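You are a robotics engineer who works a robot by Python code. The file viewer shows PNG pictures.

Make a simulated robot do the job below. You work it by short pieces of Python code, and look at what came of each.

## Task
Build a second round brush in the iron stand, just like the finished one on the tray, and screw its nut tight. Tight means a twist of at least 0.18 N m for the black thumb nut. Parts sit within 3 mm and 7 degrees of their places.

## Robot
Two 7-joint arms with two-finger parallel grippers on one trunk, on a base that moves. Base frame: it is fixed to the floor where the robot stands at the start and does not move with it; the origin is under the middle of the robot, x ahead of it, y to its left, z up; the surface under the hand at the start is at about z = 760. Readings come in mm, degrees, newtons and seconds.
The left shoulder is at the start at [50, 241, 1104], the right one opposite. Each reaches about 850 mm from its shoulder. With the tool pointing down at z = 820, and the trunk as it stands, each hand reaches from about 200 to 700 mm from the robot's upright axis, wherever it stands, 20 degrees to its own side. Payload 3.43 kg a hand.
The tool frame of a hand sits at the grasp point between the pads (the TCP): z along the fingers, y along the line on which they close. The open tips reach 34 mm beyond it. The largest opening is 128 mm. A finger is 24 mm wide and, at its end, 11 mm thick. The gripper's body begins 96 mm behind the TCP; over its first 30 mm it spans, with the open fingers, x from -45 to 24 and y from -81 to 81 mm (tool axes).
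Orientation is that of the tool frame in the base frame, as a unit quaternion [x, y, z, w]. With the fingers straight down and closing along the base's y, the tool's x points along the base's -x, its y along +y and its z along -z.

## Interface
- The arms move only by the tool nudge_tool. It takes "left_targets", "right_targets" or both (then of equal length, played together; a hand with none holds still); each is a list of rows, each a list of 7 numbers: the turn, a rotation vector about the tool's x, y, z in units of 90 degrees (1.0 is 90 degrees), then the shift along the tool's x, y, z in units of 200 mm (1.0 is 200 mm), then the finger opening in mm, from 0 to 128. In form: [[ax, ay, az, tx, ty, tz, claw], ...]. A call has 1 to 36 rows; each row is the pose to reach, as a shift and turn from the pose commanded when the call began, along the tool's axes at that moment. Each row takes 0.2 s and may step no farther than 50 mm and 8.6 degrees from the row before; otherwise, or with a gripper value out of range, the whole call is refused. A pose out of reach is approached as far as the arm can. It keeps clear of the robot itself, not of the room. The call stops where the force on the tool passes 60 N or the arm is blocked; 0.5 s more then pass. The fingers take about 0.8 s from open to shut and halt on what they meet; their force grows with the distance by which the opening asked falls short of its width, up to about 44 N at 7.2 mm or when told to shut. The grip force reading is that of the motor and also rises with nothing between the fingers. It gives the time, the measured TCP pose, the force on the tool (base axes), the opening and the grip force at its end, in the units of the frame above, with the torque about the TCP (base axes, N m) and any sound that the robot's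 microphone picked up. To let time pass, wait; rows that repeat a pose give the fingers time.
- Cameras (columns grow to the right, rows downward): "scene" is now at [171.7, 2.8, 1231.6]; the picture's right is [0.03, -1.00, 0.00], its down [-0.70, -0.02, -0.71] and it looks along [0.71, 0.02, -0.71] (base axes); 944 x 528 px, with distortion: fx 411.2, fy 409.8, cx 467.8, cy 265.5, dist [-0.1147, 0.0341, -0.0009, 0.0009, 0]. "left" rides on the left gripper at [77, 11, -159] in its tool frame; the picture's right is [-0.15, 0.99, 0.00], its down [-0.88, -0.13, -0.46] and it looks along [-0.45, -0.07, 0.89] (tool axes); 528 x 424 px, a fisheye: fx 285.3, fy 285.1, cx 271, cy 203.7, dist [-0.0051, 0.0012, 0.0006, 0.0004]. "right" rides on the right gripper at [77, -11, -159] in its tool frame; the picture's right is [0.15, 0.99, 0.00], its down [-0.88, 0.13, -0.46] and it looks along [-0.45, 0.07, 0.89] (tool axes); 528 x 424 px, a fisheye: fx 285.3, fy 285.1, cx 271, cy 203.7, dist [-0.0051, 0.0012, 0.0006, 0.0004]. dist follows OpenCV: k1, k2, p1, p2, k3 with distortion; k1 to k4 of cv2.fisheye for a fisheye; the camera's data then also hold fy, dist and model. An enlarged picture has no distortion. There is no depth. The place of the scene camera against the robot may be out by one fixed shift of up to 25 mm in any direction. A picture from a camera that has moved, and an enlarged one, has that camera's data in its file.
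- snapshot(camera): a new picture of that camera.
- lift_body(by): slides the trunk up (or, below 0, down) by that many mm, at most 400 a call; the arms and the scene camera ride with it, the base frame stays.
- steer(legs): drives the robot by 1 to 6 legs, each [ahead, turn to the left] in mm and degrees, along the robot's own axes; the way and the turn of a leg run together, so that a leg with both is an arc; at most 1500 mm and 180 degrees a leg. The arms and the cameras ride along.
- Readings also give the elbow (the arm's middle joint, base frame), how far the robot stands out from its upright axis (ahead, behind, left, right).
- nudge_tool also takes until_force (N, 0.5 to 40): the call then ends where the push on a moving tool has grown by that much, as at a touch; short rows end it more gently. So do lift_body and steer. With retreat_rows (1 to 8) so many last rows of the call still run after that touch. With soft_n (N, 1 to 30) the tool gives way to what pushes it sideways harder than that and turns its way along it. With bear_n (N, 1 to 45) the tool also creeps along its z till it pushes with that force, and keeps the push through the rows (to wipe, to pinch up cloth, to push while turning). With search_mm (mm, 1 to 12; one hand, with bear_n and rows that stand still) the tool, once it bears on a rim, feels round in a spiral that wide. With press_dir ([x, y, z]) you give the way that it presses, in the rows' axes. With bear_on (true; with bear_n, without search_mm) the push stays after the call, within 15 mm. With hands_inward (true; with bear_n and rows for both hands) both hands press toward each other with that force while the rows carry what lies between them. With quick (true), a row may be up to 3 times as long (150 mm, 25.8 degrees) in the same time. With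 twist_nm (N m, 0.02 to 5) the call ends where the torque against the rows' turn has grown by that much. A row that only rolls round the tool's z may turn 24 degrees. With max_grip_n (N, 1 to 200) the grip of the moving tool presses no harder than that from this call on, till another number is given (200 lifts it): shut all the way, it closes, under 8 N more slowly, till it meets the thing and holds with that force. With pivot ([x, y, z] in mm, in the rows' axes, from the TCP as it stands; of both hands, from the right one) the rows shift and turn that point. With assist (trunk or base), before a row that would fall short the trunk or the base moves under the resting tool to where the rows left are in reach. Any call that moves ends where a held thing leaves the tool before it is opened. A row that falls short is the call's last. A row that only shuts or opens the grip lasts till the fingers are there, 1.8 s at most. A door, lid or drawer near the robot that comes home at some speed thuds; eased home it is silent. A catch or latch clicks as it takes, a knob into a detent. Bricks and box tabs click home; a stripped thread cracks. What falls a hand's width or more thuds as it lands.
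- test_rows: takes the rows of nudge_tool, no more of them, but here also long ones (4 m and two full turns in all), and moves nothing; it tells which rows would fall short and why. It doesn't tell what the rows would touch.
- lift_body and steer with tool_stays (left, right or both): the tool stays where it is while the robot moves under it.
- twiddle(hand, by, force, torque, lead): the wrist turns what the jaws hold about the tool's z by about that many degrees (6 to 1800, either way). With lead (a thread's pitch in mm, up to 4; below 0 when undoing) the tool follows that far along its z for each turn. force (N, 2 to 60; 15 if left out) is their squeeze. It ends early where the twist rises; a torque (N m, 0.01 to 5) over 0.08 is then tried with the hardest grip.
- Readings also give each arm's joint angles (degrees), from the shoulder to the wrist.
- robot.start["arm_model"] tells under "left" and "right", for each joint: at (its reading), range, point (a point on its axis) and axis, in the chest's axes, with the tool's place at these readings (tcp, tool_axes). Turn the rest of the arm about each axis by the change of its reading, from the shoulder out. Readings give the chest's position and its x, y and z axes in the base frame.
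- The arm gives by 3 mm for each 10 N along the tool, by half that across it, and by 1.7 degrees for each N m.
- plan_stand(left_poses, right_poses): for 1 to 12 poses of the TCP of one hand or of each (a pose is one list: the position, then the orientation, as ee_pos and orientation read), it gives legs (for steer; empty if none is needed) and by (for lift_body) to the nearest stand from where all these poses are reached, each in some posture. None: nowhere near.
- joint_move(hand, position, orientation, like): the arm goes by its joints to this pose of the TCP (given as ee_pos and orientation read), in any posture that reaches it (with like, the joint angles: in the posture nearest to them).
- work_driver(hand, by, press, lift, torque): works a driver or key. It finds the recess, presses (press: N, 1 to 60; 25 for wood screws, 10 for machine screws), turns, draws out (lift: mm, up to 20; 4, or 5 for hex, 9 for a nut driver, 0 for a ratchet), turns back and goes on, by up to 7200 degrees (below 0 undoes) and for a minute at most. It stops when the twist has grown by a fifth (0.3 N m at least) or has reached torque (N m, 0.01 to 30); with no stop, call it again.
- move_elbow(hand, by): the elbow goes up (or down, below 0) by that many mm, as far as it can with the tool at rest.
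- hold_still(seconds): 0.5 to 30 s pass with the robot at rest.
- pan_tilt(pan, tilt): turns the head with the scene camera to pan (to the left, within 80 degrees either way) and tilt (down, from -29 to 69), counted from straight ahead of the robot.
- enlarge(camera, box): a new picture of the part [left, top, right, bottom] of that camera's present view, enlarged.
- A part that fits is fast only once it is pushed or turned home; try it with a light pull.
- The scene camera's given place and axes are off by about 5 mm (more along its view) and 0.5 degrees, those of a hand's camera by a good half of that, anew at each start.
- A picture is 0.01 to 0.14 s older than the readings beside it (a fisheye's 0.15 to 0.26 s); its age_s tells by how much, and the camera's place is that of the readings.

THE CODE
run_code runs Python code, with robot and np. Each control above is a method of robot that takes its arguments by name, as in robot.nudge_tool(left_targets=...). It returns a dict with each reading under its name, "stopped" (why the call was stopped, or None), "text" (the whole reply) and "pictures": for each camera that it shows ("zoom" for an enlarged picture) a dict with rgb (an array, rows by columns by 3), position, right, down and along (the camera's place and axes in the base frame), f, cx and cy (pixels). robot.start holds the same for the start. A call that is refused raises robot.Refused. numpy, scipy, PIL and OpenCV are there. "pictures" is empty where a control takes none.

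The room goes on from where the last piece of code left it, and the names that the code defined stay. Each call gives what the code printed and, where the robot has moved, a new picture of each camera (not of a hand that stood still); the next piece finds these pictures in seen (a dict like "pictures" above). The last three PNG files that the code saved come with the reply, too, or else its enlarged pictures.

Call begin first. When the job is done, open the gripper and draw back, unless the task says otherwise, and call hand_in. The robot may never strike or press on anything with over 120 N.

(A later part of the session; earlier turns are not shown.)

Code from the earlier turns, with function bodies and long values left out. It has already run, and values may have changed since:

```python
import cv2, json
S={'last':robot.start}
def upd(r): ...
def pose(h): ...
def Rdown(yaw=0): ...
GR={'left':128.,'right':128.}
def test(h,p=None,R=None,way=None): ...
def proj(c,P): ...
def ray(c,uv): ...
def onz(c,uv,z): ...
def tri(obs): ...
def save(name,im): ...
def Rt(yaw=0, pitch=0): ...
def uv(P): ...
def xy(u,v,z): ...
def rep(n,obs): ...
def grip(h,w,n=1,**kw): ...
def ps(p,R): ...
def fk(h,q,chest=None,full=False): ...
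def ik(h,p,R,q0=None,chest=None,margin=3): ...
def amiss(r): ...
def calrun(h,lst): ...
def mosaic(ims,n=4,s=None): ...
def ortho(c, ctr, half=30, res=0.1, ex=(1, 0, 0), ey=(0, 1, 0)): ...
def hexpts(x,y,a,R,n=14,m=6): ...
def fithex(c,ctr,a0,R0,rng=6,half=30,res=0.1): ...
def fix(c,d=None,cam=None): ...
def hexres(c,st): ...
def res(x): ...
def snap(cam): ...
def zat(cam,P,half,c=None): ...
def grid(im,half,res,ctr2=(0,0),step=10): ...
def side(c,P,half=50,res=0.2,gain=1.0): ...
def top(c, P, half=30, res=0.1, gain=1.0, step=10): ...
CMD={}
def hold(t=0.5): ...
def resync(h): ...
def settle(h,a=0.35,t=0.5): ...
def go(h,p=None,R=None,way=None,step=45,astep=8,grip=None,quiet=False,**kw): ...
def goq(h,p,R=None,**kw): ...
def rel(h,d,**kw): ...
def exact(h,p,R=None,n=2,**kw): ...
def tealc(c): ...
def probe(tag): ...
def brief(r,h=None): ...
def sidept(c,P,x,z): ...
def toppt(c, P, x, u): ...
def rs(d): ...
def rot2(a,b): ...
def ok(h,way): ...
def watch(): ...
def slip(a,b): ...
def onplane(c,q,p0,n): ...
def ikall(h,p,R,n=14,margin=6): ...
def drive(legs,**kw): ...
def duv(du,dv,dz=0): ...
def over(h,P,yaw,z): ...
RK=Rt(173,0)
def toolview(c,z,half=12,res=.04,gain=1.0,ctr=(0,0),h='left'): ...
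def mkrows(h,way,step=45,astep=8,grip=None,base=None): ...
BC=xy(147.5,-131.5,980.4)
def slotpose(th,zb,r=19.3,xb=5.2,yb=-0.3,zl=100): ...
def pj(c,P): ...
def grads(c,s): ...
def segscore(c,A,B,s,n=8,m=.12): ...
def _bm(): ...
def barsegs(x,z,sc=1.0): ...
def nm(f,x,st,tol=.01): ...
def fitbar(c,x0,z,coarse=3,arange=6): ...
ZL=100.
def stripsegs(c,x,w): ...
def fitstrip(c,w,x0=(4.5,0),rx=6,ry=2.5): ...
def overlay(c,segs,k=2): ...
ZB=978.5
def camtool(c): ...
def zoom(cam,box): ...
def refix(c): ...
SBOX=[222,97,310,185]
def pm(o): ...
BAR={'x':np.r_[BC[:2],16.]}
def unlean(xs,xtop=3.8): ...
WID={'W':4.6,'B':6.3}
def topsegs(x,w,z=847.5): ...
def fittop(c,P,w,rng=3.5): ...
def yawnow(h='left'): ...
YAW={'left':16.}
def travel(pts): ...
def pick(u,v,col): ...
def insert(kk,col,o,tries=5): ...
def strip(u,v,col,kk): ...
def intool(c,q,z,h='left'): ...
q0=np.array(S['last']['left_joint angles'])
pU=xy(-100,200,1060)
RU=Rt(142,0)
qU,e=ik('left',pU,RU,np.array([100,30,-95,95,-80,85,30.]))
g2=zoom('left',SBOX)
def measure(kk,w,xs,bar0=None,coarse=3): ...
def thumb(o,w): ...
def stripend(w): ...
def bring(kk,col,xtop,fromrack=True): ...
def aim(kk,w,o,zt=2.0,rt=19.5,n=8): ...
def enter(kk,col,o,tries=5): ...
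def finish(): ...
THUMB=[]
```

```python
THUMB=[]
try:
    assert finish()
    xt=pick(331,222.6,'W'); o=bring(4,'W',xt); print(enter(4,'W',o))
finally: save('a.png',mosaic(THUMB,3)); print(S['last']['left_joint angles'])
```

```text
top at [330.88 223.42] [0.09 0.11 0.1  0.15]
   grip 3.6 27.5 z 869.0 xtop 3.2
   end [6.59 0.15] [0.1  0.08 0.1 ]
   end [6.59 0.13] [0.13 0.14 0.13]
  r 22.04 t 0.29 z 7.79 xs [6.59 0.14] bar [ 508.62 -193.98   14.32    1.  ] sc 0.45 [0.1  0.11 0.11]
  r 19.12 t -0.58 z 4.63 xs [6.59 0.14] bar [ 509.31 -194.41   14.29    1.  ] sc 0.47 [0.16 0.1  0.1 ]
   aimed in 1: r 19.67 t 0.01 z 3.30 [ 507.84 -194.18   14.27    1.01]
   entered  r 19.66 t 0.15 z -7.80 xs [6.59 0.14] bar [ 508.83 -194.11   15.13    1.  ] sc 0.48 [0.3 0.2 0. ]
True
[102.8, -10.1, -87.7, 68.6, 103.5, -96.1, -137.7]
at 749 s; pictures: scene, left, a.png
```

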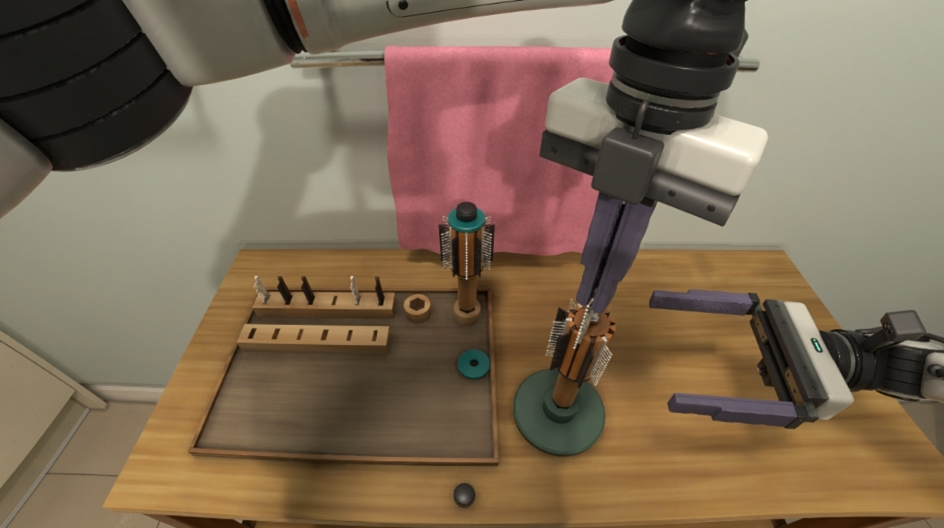

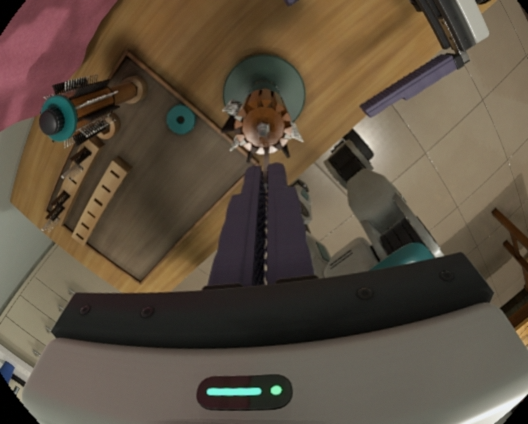

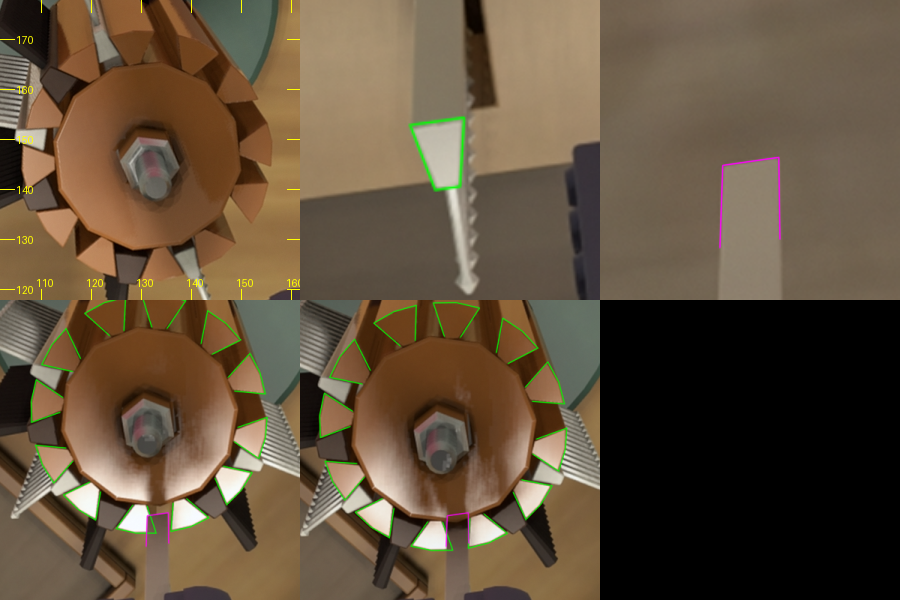

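```python
def strip(u,v,col,kk):
    assert (kk%2==0)==(col=='W')
    print('strip',u,v,col,kk); xt=pick(u,v,col); o=bring(kk,col,xt); S['o']=o
    assert enter(kk,col,o),'not entered'
    assert finish(),'stuck'
THUMB=[]
try:
    assert finish()
    strip(331,262.8,'B',7)
finally: save('a.png',mosaic(THUMB,3)); print(S['last']['left_joint angles'])
```

```text
strip 331 262.8 B 7
top at [329.21 262.82] [0.24 0.23 0.04 0.18]
   grip 5.6 27.3 z 867.7 xtop 4.7
   end [9.29 0.36] [0.18 0.19 0.24]
left hand would fall short: row 7 (row 7: the arm would meet the robot's body; short by 17.0 mm and 2.0 degrees; no clear posture reaches the last pose from here; it does with the tool turned by [-11.0, -10.0, 0.0] degrees about the base axes; with assist the robot looks for a place from which the rows are in reach)
[97.5, 40.2, -89.3, 103.0, 96.9, -94.3, -117.0]
Traceback (most recent call last):
  File "code96", line 10, in <module>
    strip(331,262.8,'B',7)
    ~~~~~^^^^^^^^^^^^^^^^^
  File "code96", line 4, in strip
    print('strip',u,v,col,kk); xt=pick(u,v,col); o=bring(kk,col,xt); S['o']=o
                                                   ~~~~~^^^^^^^^^^^
  File "code94", line 17, in bring
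    travel([(xy(165,100,1125),(YAW['left']+th)/2),(p,th)]); hold(.5); E.append(stripend(w))
    ~~~~~~^^^^^^^^^^^^^^^^^^^^^^^^^^^^^^^^^^^^^^^^^^^^^^^^
  File "code81", line 28, in travel
    assert ok('left',way),'reach'
           ~~^^^^^^^^^^^^
AssertionError: reach
at 770 s; pictures: scene, left, a.png
```

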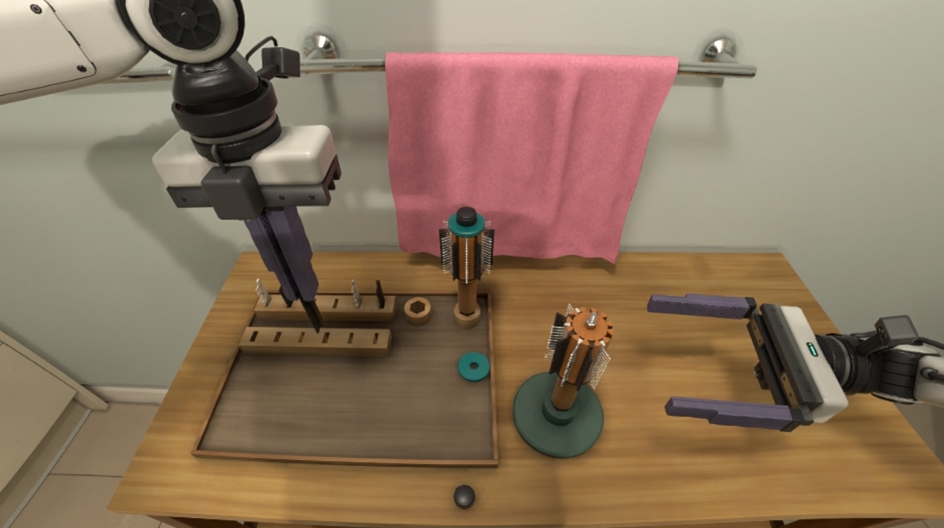

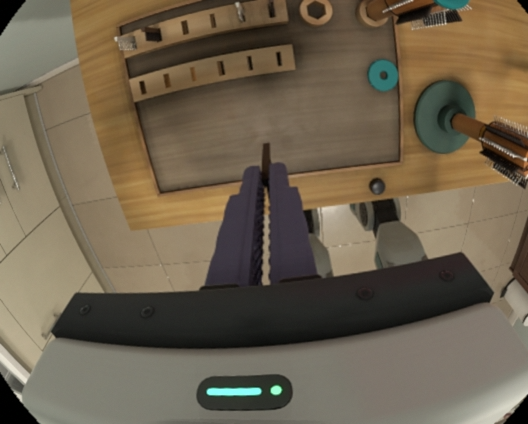

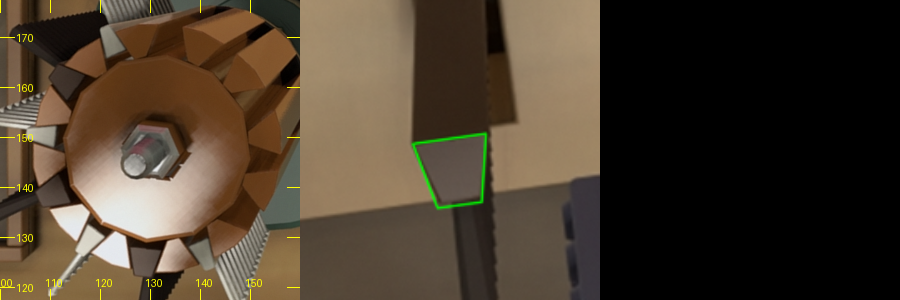

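```python
print(S['last']['trunk travel left (down, up)'])
for kk in (7,8,9,10,11):
    th=16+30*kk; p,R=slotpose(th,38,xb=8,yb=0)
    print(kk,uv(p).round(0),ok('left',[(xy(165,100,1125),Rt((173+th)/2,0)),(p,R),(p-[0,0,105],R)]))
```

```text
[-388.0, 13.0]
7 [ 130. -153. 1116.] True
left hand would fall short: row 8, 9 (row 8: the arm would meet the robot's body; short by 11.0 mm and 2.0 degrees; another posture of the arm reaches the last pose; with assist the robot looks for a place from which the rows are in reach)
8 [ 143. -158. 1116.] False
left hand would fall short: row 9, 10, 11 (row 9: the arm would meet the robot's body; short by 15.0 mm and 3.0 degrees; no clear posture reaches the last pose from here; it does with the base 100.0 mm ahead and 0.0 to the left; it does with the tool turned by [-7.0, -13.0, 0.0] degrees about the base axes; with assist the robot looks for a place from which the rows are in reach)
9 [ 157. -156. 1116.] False
left hand would fall short: row 10, 11 (row 10: the arm would meet the robot's body; short by 12.0 mm and 4.0 degrees; another posture of the arm reaches the last pose; with assist the robot looks for a place from which the rows are in reach)
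10 [ 169. -147. 1116.] False
11 [ 174. -134. 1116.] True
at 770 s; pictures: scene
```

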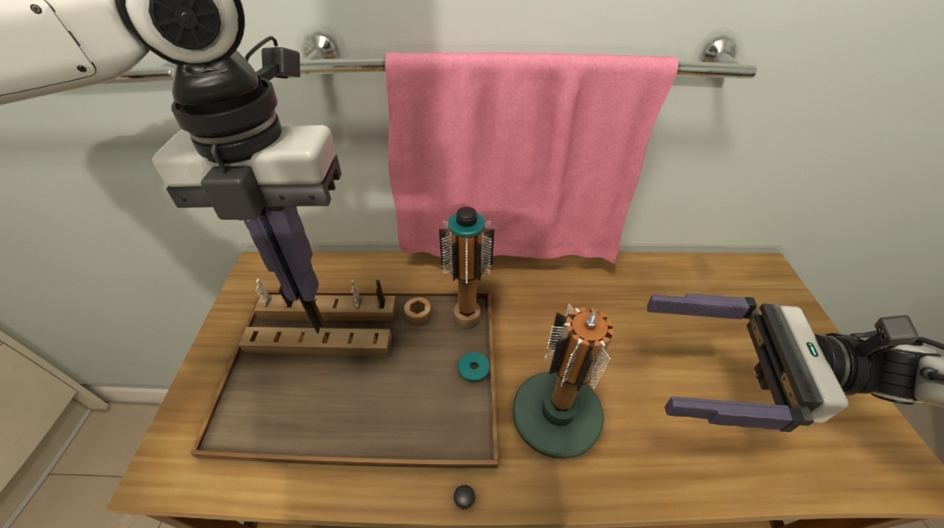

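```python
drive([[0,-12]]); YAW['left']=yawnow()%360; print(YAW,uv(CMD['left'][0]))
for kk in (7,8,9,10,11):
    th=16+30*kk; p,R=slotpose(th,38,xb=8,yb=0); p2,_=slotpose(th,45,r=45,xb=5,yb=0)
    print(kk,ok('left',[(xy(165,100,1125),Rt((161+th)/2,0)),(p2,R),(p,R),(p-[0,0,105],R)]))
for v in (142,302,342): print(v,ok('left',[(xy(240,max(v,150),980),RK),(xy(331,v,915),RK),(xy(331,v,868),RK),(xy(325,v,945),RK)]))
```

```text
[102.9, -15.9, -18.7] [-276.93   -3.24    0.  ] None
{'left': np.float64(160.99990415043357)} [ 195.62   72.82 1040.2 ]
7 True
8 True
9 True
10 True
11 True
142 True
302 True
342 True
at 772 s; pictures: scene, right, left
```

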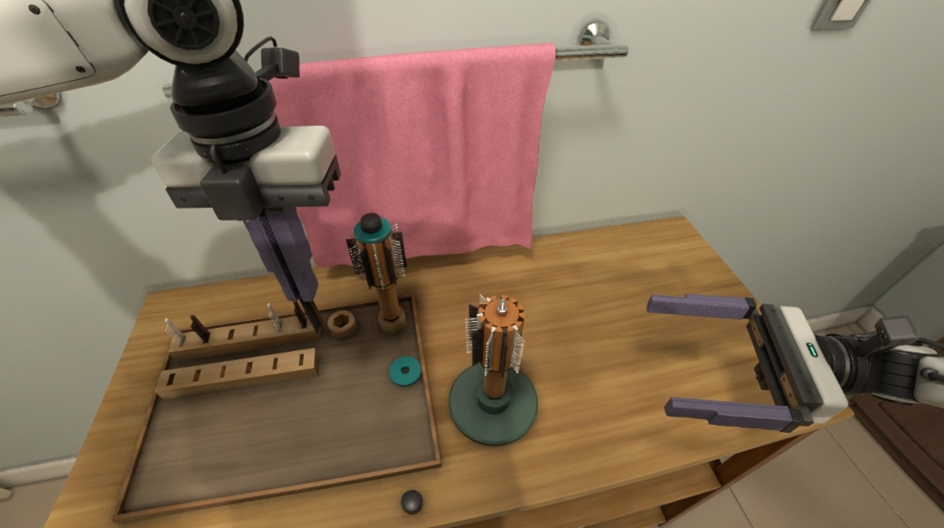

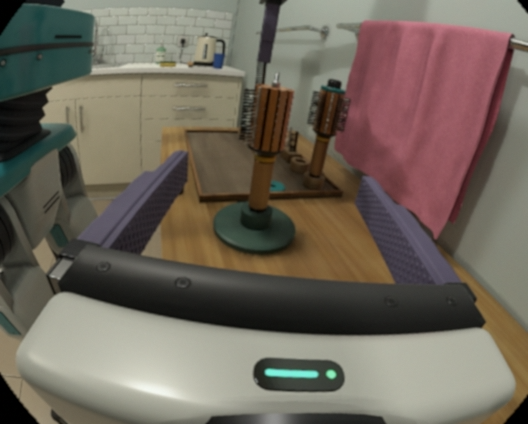

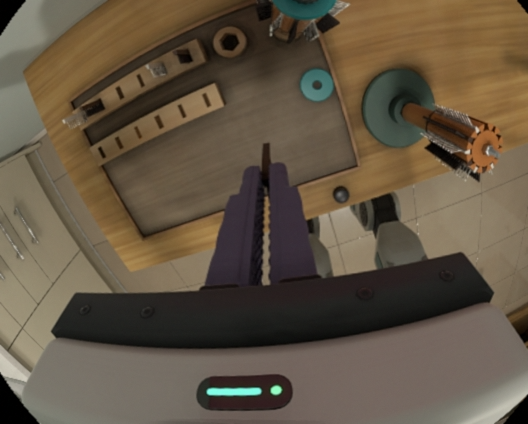

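```python
THUMB=[]
try:
    o=bring(7,'B',4.7,False); assert enter(7,'B',o); assert finish()
    strip(331,182.6,'W',8)
finally: save('a.png',mosaic(THUMB,5)); print(S['last']['left_joint angles'])
```

```text
end [9.29 0.25] [0.22 0.23 0.29]
   end [9.29 0.23] [0.15 0.24 0.29]
  r 19.43 t -2.04 z 9.59 xs [9.29 0.24] bar [ 508.65 -197.1    16.49    1.01] sc 0.39 [0.15 0.35 0.3 ]
  r 18.77 t 1.31 z 5.18 xs [9.29 0.24] bar [ 507.75 -194.66   16.5     1.01] sc 0.40 [0.12 0.18 0.42]
   aimed in 1: r 19.89 t 0.20 z 1.03 [ 508.16 -194.46   16.49    1.  ]
   entered  r 19.46 t 0.39 z -6.72 xs [9.29 0.24] bar [ 509.11 -195.44   16.51    1.  ] sc 0.41 [0.07 0.09 0.02]
strip 331 182.6 W 8
top at [330.74 182.95] [0.11 0.18 0.1  0.15]
   grip 3.4 27.4 z 867.7 xtop 3.2
   end [6.25 0.21] [0.09 0.07 0.1 ]
   end [6.22 0.07] [0.23 0.18 0.21]
  r 17.84 t -1.87 z 9.97 xs [6.23 0.11] bar [ 509.39 -196.07   16.16    1.01] sc 0.41 [0.21 0.12 0.23]
  r 20.08 t 0.56 z 2.70 xs [6.23 0.11] bar [ 509.44 -195.07   16.23    1.  ] sc 0.41 [0.21 0.23 0.12]
   aimed in 1: r 19.72 t -0.29 z 2.27 [ 507.96 -195.64   16.24    1.  ]
   entered  r 19.81 t 0.06 z -9.13 xs [6.23 0.11] bar [ 507.54 -194.96   16.35    1.  ] sc 0.42 [0.11 0.07 0.  ]
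[105.1, 1.5, -94.4, 77.0, 106.0, -87.6, -9.8]
at 825 s; pictures: scene, left, a.png
```

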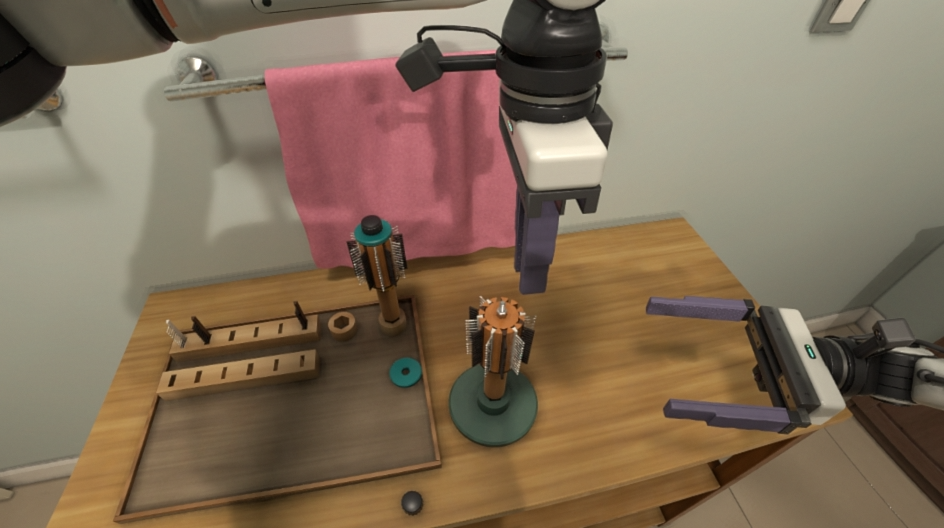

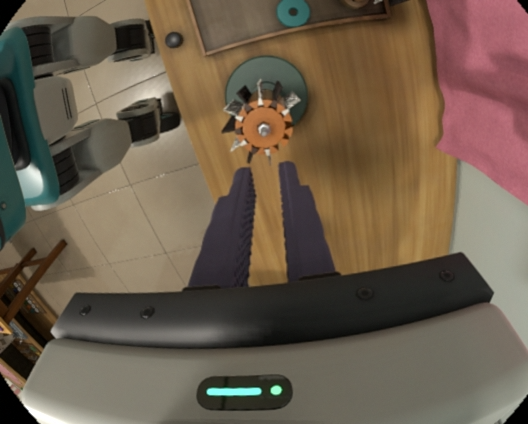

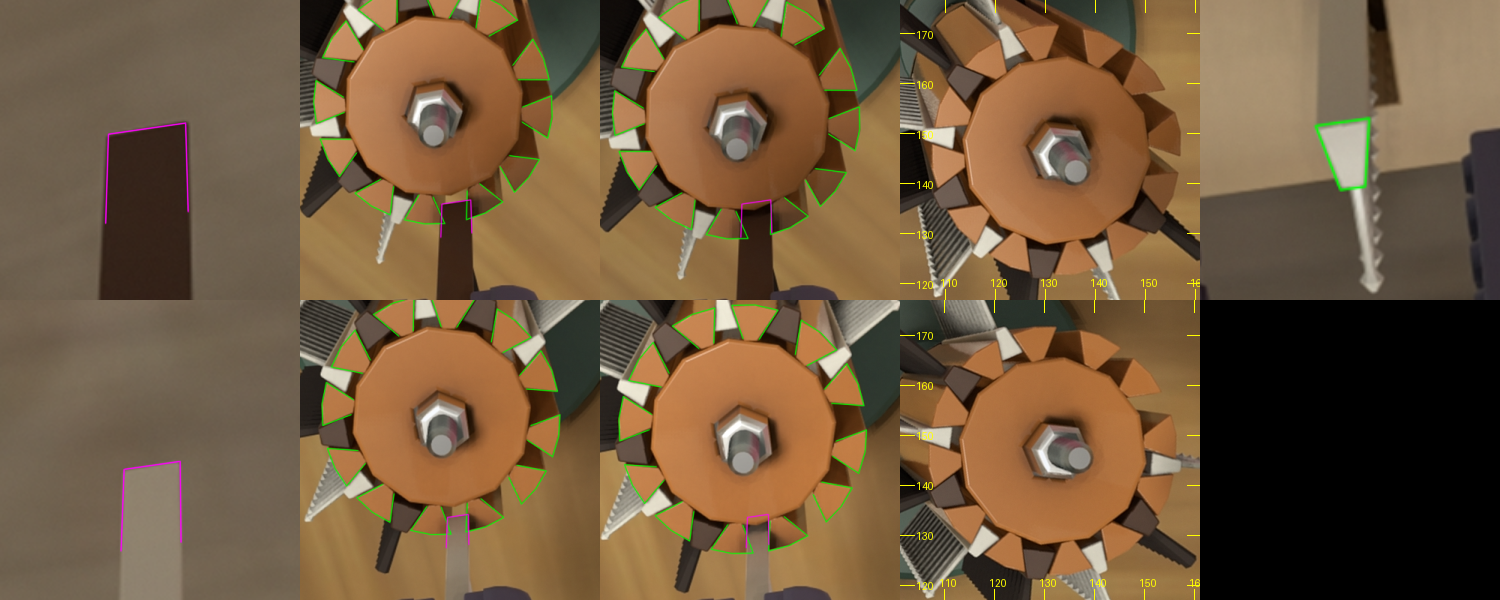

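```python
THUMB=[]
try:
    strip(330.5,302.8,'B',9)
    strip(331,342.8,'W',10)
finally: save('a.png',mosaic(THUMB,5)); print(S['last']['left_joint angles'])
```

```text
strip 330.5 302.8 B 9
top at [330.72 304.57] [0.26 0.23 0.03 0.15]
   grip 5.3 27.3 z 867.6 xtop 2.5
   end [7.23 0.35] [0.19 0.19 0.25]
   end [7.24 0.28] [0.1  0.21 0.23]
  r 17.72 t -2.50 z 8.36 xs [7.23 0.33] bar [ 509.17 -194.24   15.63    1.  ] sc 0.41 [0.08 0.3  0.21]
  r 19.75 t 0.28 z 3.90 xs [7.23 0.33] bar [ 509.03 -194.9    15.66    1.  ] sc 0.41 [0.08 0.11 0.33]
   aimed in 1: r 19.87 t 0.17 z 3.33 [ 508.81 -194.92   15.71    1.  ]
   entered  r 19.83 t 0.26 z -8.82 xs [7.23 0.33] bar [ 509.15 -196.21   15.67    1.  ] sc 0.41 [0.05 0.06 0.  ]
strip 331 342.8 W 10
top at [329.94 342.77] [0.07 0.07 0.12 0.14]
   grip 3.6 27.7 z 867.9 xtop 2.2
   end [7.32 0.06] [0.09 0.08 0.1 ]
   end [7.33 0.07] [0.23 0.22 0.24]
  r 17.20 t -2.04 z 9.77 xs [7.33 0.06] bar [ 509.34 -195.98   16.46    1.  ] sc 0.41 [0.21 0.14 0.23]
  r 20.24 t 0.30 z 3.06 xs [7.33 0.06] bar [ 509.84 -196.22   16.46    1.  ] sc 0.41 [0.19 0.19 0.12]
   aimed in 1: r 19.22 t -0.08 z 2.50 [ 510.4  -195.32   16.44    1.  ]
   entered  r 19.24 t 0.26 z -8.05 xs [7.33 0.06] bar [ 509.15 -195.65   16.86    1.  ] sc 0.42 [0.08 0.11 0.  ]
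[112.9, 2.2, -105.9, 78.7, 113.0, -78.4, 46.1]
at 895 s; pictures: scene, left, a.png
```

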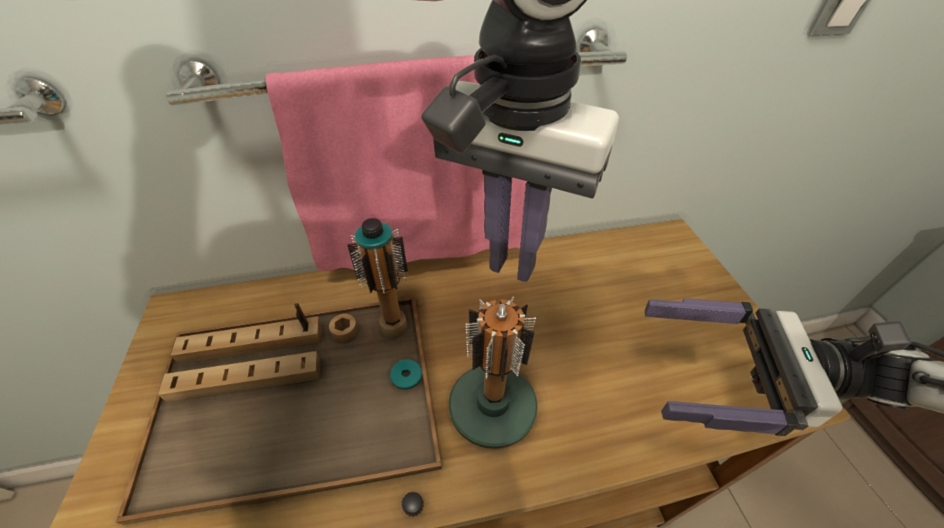

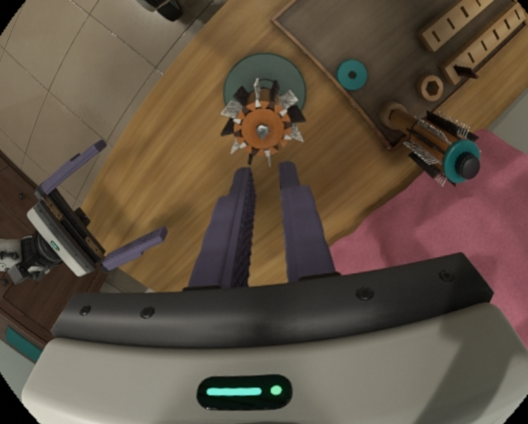

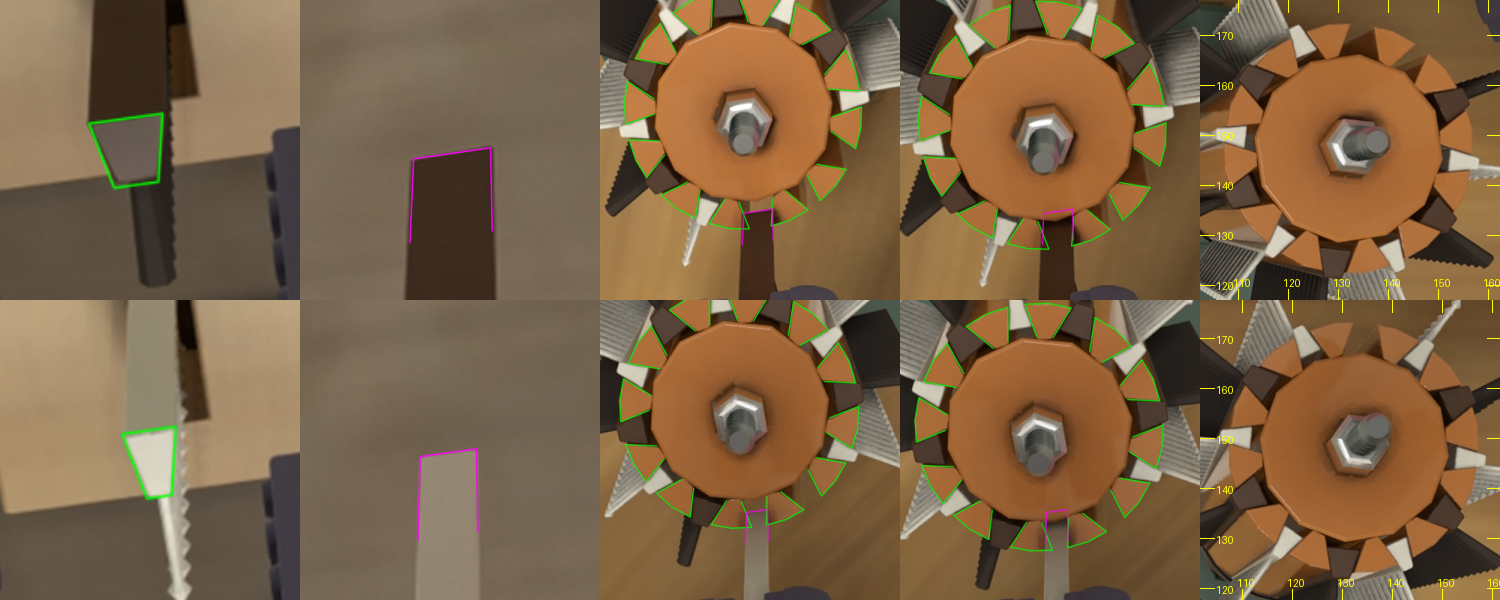

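```python
THUMB=[]
try:
    strip(330.5,142.6,'B',11)
finally: save('a.png',mosaic(THUMB,5))
c=zat('left',BC,55); b=zat('right',BC+[0,0,-30],55)
save('b.png',np.hstack([top(c,BC,40,.11),side(b,BC+[0,0,-35],60,.165,1.2)[:728,:728]]))
```

```text
strip 330.5 142.6 B 11
top at [329.78 143.86] [0.28 0.31 0.03 0.11]
   grip 5.5 27.2 z 869.2 xtop 2.3
   end [7.   0.54] [0.2  0.2  0.25]
   end [6.97 0.3 ] [0.18 0.16 0.23]
  r 17.22 t -0.71 z 9.30 xs [6.99 0.43] bar [ 509.95 -195.33   17.68    1.  ] sc 0.42 [0.06 0.23 0.24]
  r 20.10 t 0.33 z 3.95 xs [6.99 0.43] bar [ 510.48 -195.55   17.62    1.  ] sc 0.42 [0.05 0.21 0.3 ]
   aimed in 1: r 19.99 t 0.22 z 2.09 [ 510.09 -194.66   17.64    1.  ]
   entered  r 19.29 t 0.45 z -7.55 xs [6.99 0.43] bar [ 510.86 -194.4    17.28    1.  ] sc 0.43 [0.02 0.21 0.  ]
at 932 s; pictures: scene, left, a.png, b.png
```

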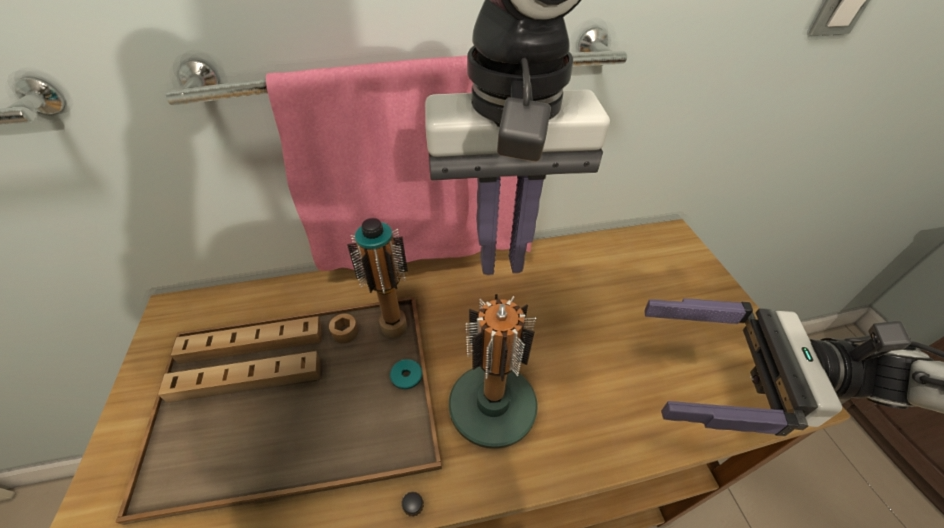

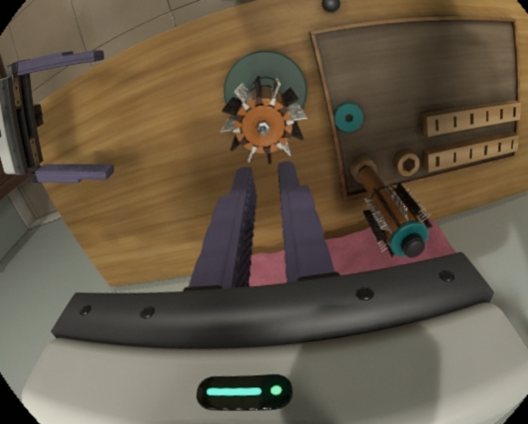

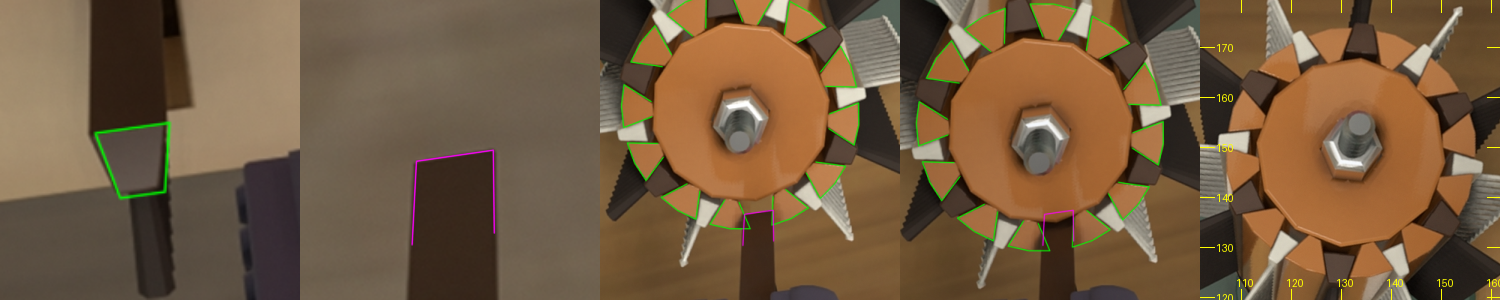

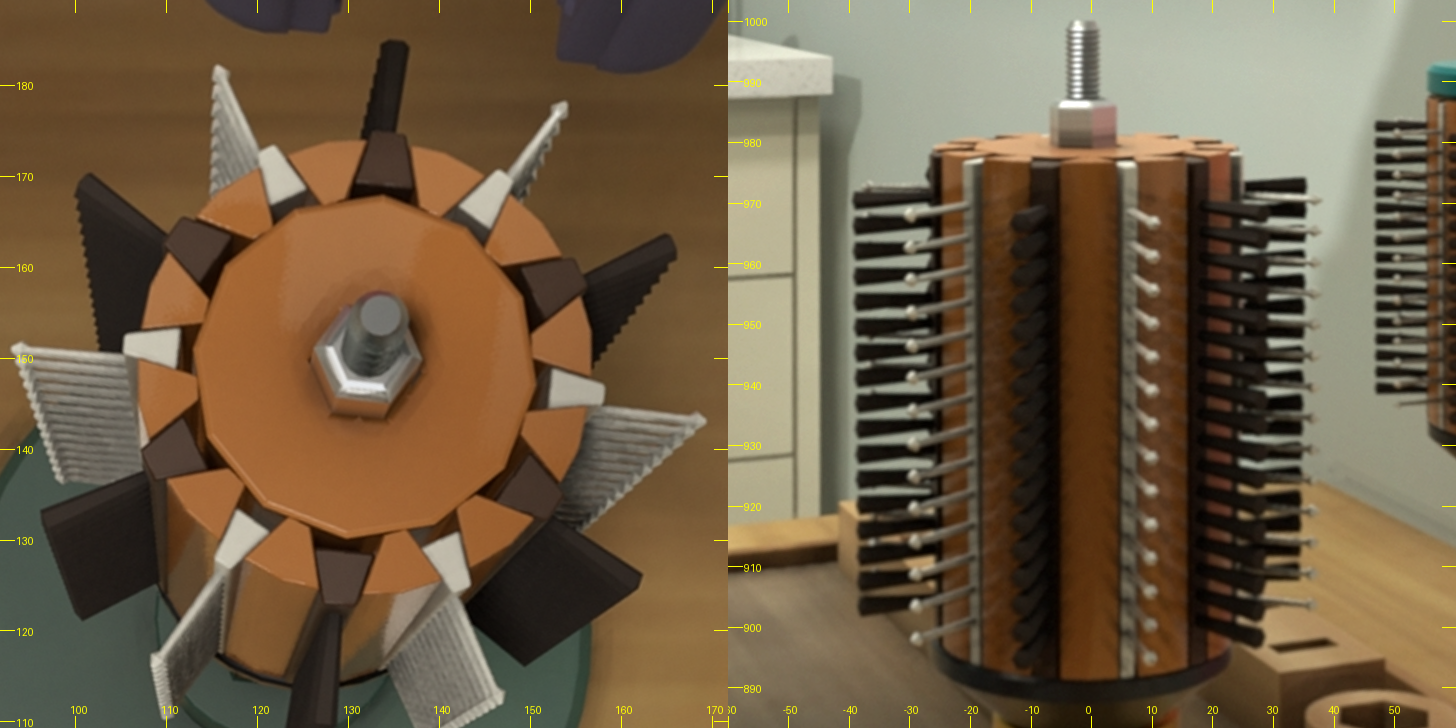

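```python
capP=xy(222.3,-11.3,776.3); RD=Rt(-45,25); edge=RD.apply([12,0,34])
travel([(xy(170,60,1075),325)])
way=[(xy(190,20,930),RD),(capP-edge+[0,0,25],RD)]
assert ok('left',way+[(capP-edge,RD),(capP-edge+duv(-42,48),RD)])
go('left',way=way[:1],grip=0,quiet=True); go('left',way=way[1:],step=10,until_force=3); settle('left')
c=zat('left',capP,55); save('a.png',top(c,capP,45,.15))
```

```text
left uvz [219.7  -9.  838. ] yaw -44.9 z [0.301, -0.3, -0.905] F [0.1, -0.4, 0.7] T [0.0, -0.02, 0.02] w 0.0 g 0.0 |
at 940 s; pictures: scene, left, a.png
```

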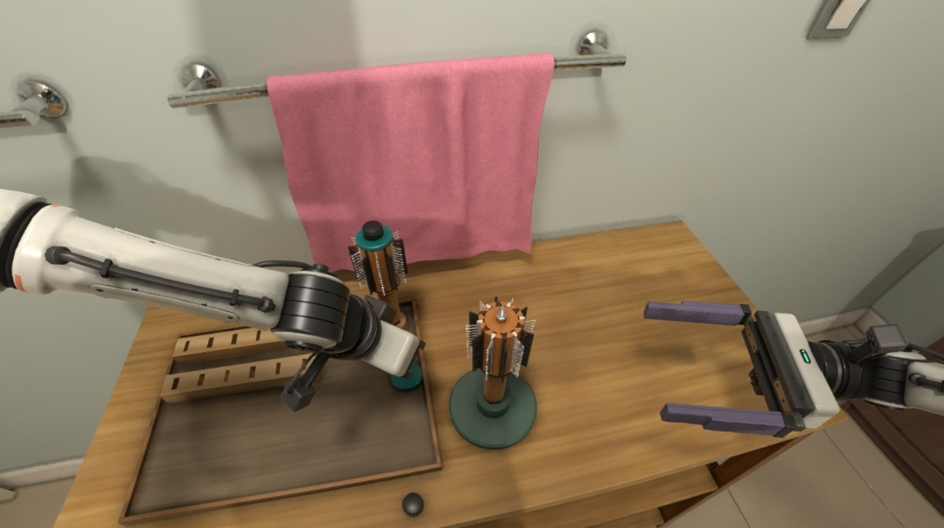

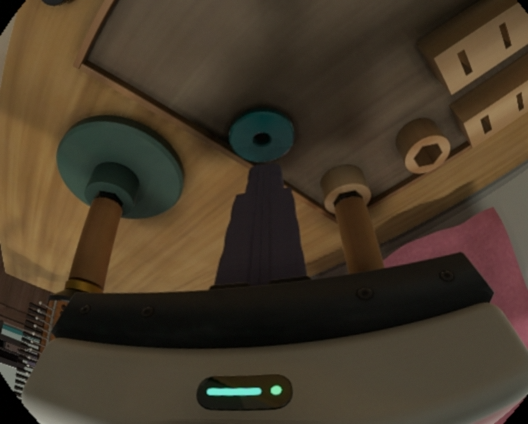

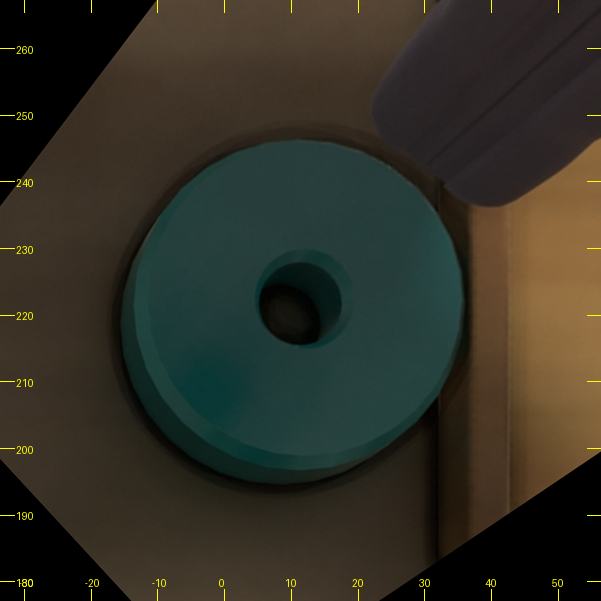

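```python
r=rel('left',[0,0,-32],step=2,until_force=2.5)
assert r['stopped']
pd=[float(x) for x in CMD['left'][1].inv().apply([0,0,-1])]
r=go('left',CMD['left'][0]+duv(-40,48),RD,step=3,bear_n=3,press_dir=pd)
rel('left',[0,0,50],quiet=True)
cP=xy(183,36,776.3)
go('left',np.r_[cP[:2],870],Rt(-30,0),grip=70,quiet=True); settle('left',t=.8)
c=zat('left',cP,55); save('a.png',top(c,cP,40,.15))
```

```text
left uvz [221.   -8.  812.6] yaw -44.9 z [0.301, -0.3, -0.905] F [0.0, -0.6, -0.1] T [0.01, 0.03, -0.02] w 0.0 g 0.1 | stopped in row 15 (left hand): the force on the tool changed by as much as was asked 
left uvz [180.8  39.9 812.1] yaw -44.9 z [0.301, -0.3, -0.905] F [0.3, -1.0, 3.6] T [-0.06, -0.03, -0.02] w 0.0 g 0.0 |
at 952 s; pictures: scene, left, a.png
```

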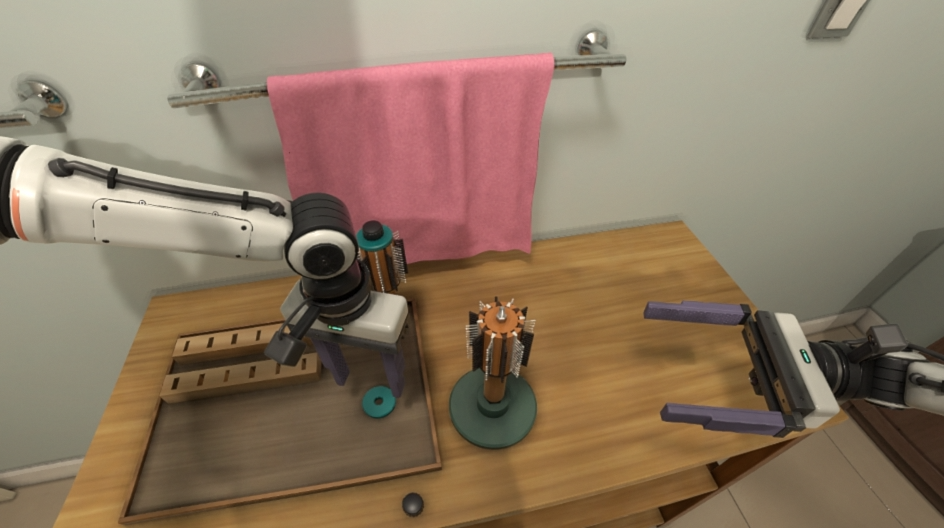

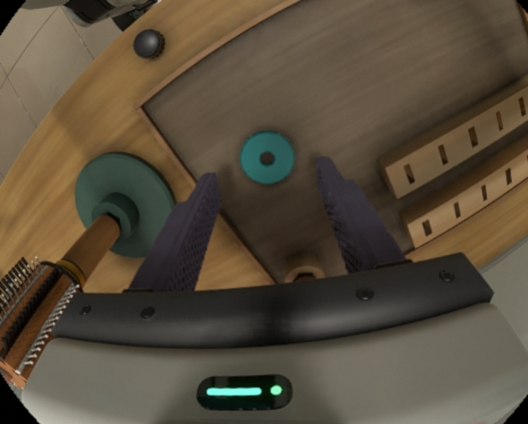

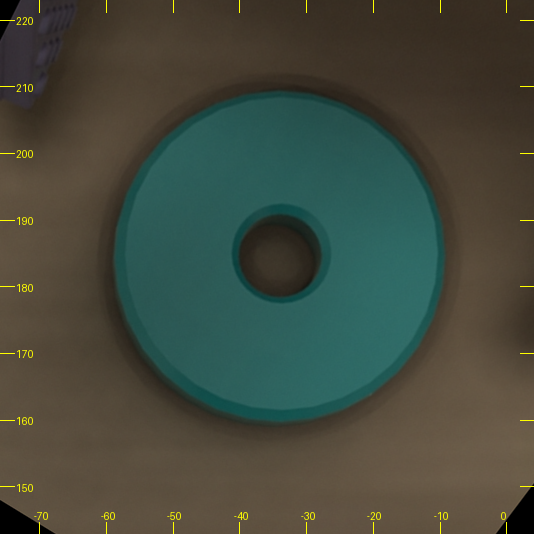

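```python
RC=Rt(-30,0)
exact('left',xy(185,33.9,811),RC,step=12,until_force=4)
r=rel('left',[0,0,-14],step=1.5,until_force=3)
rel('left',[0,0,1.8],quiet=True); settle('left')
grip('left',0,n=2,max_grip_n=30); zg=pose('left')[0][2]
rel('left',[0,0,40],step=10,quiet=True)
tip=xy(148.5,-131.5,1001)
way=[(xy(175,45,1075),RC),(tip+[0,0,70],RC)]
assert ok('left',way+[(tip+[0,0,10],RC)])
go('left',way=way,quiet=True,step=35)
exact('left',tip+[0,0,42],RC,until_force=3); print(settle('left',t=.8))
a=zat('left',tip+[0,0,10],50); b=zat('right',tip+[0,0,0],44)
p=pose('left')[0]; print(uv(p),zg)
save('a.png',np.hstack([top(a,p-[0,0,zg-776.3],30,.12,1.3),top(a,tip,30,.12,1.3),side(b,tip+[0,0,0],30,.12,1.3)]))
```

```text
left uvz [184.7  32.9 801.9] yaw -30.3 z [0.004, 0.001, -1.0] F [-0.4, 0.5, 0.6] T [-0.02, 0.04, -0.03] w 69.7 g 0.4 | stopped in row 8 (left hand): the force on the tool changed by as much as was asked 
left uvz [184.4  33.9 803.3] yaw -30.1 z [0.007, 0.002, -1.0] F [-0.11, 0.18, -0.06] T [0.0, 0.01, -0.01] w 48.2 g 28.9 |  
(array([ 2.27,  0.75, -0.1 ]), array([-0.05,  0.25,  0.34]))
[ 150.66 -130.48 1042.9 ] 803.3
at 968 s; pictures: scene, left, a.png
```

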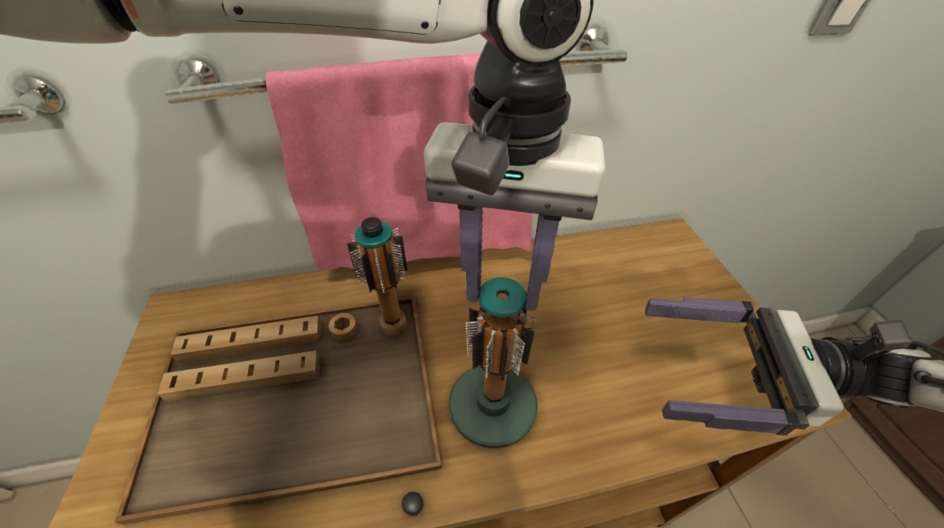

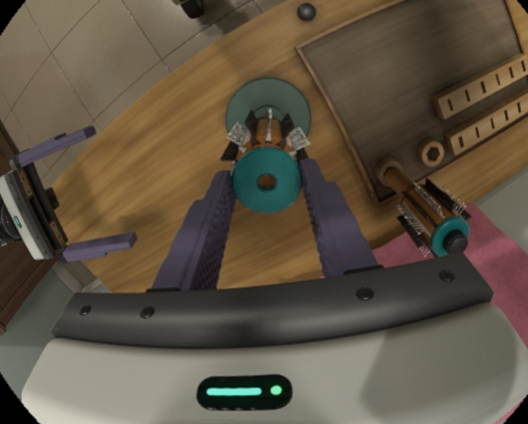

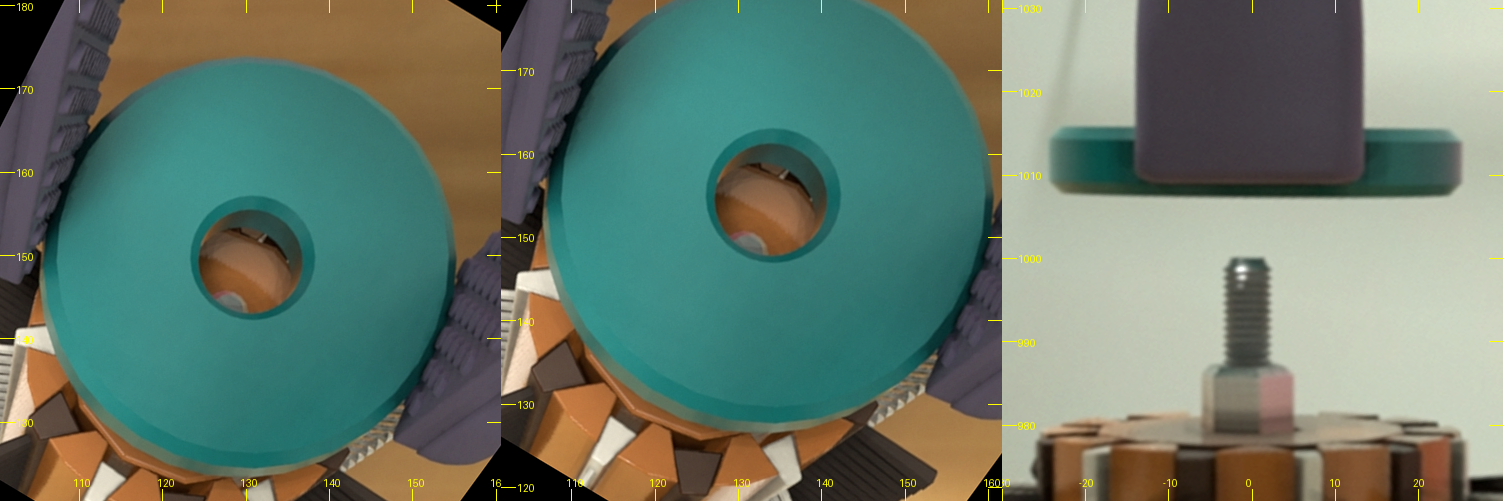

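```python
rel('left',duv(-0.9,-0.4,-3),quiet=True)
r=rel('left',[0,0,-32],step=1.5,until_force=4)
b=zat('right',tip+[0,0,-10],44); ims=[side(b,tip+[0,0,-10],30,.12,1.3)]
if abs(pose('left')[0][2]-1014.3)<2:
    grip('left',68); rel('left',[0,0,60],quiet=True); hold(.6)
    b=zat('right',tip+[0,0,-10],44); ims.append(side(b,tip+[0,0,-10],30,.12,1.3))
    nP=xy(32,0,777); n1=zat('right',nP,44); n2=zat('left',nP,44); n3=zat('scene',nP,44)
    ims.append(side(n1,nP,30,.12,1.8))
save('a.png',np.hstack(ims))
```

```text
left uvz [ 150.3 -131.1 1014.7] yaw -29.7 z [-0.004, -0.001, -1.0] F [0.0, 0.8, 0.8] T [-0.01, 0.0, 0.0] w 48.1 g 28.5 | stopped in row 20 (left hand): the force on the tool changed by as much as was asked 
left uvz [ 150.2 -131.1 1014.7] yaw -29.7 z [-0.004, -0.001, -1.0] F [0.09, 0.46, 0.18] T [-0.01, -0.04, -0.02] w 68.1 g 0.0 |
at 975 s; pictures: scene, left, a.png
```

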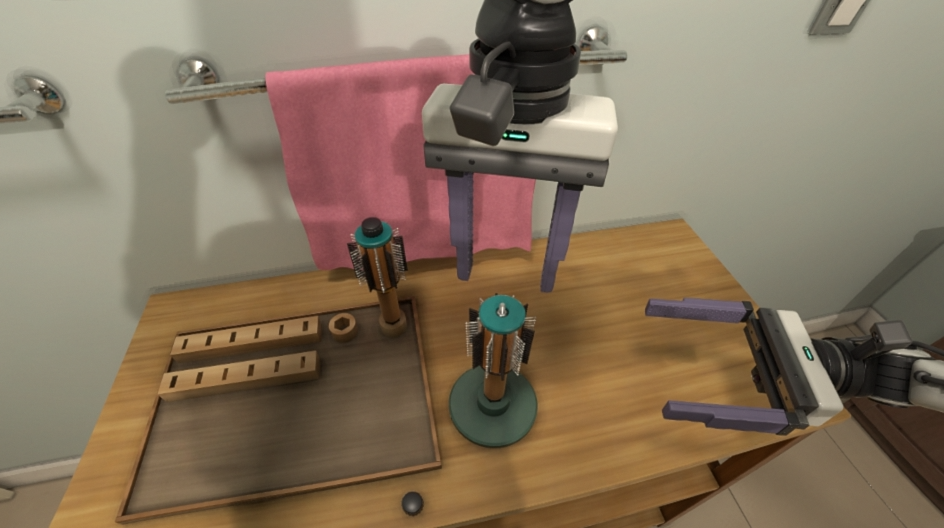

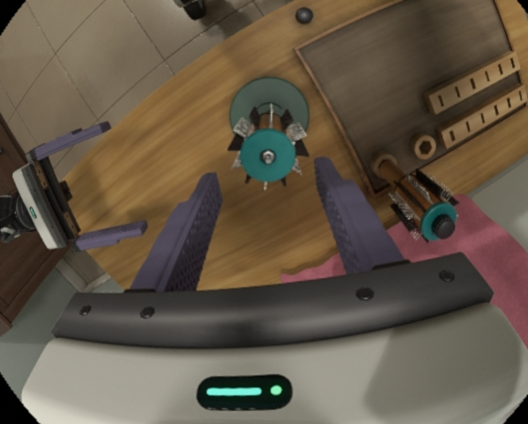

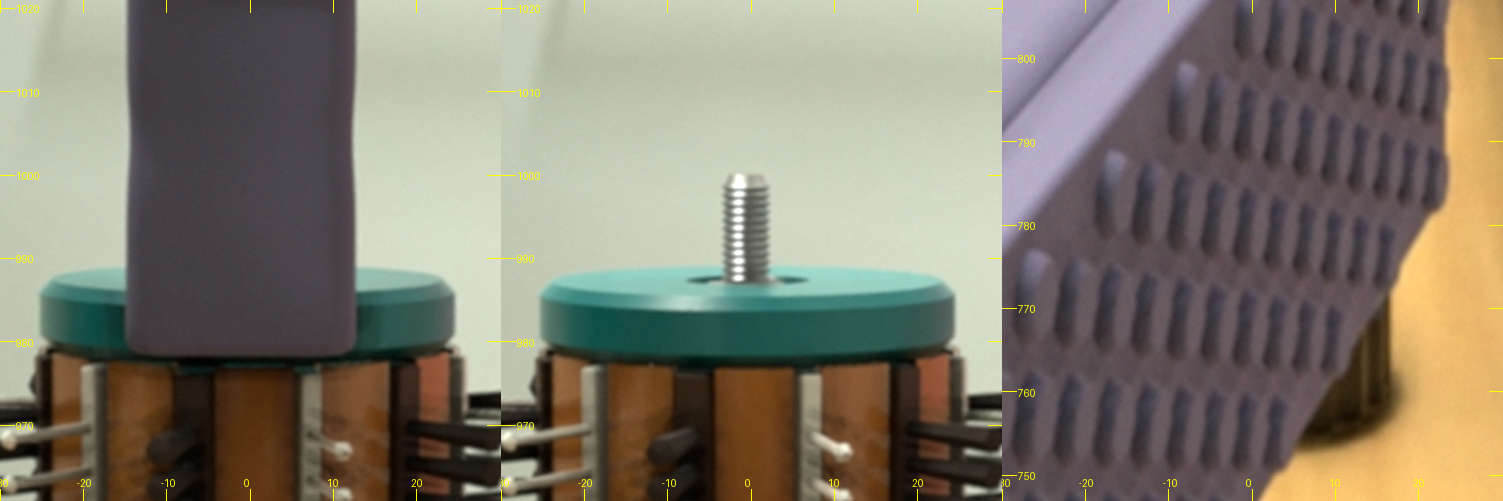

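```python
RN=Rt(-45,0); YAW['left']=330.
way=[(xy(60,10,1060),RN),(xy(32,0,860),RN)]
assert ok('left',way+[(xy(32,0,795),RN)])
go('left',way=way,grip=48,quiet=True); settle('left',t=.8)
n2=zat('left',nP,44); n3=zat('scene',nP,44)
save('a.png',np.hstack([top(n2,xy(32,0,774),25,.1,1.8),top(n3,xy(32,0,774),25,.1,1.8)])); print(S['last']['left_joint angles'],S['last'].get("left joints allow a turn about the tool's z of"))
```

```text
[96.0, 18.0, -122.8, 120.8, 78.2, -60.4, 77.7] None
at 978 s; pictures: scene, left, a.png
```

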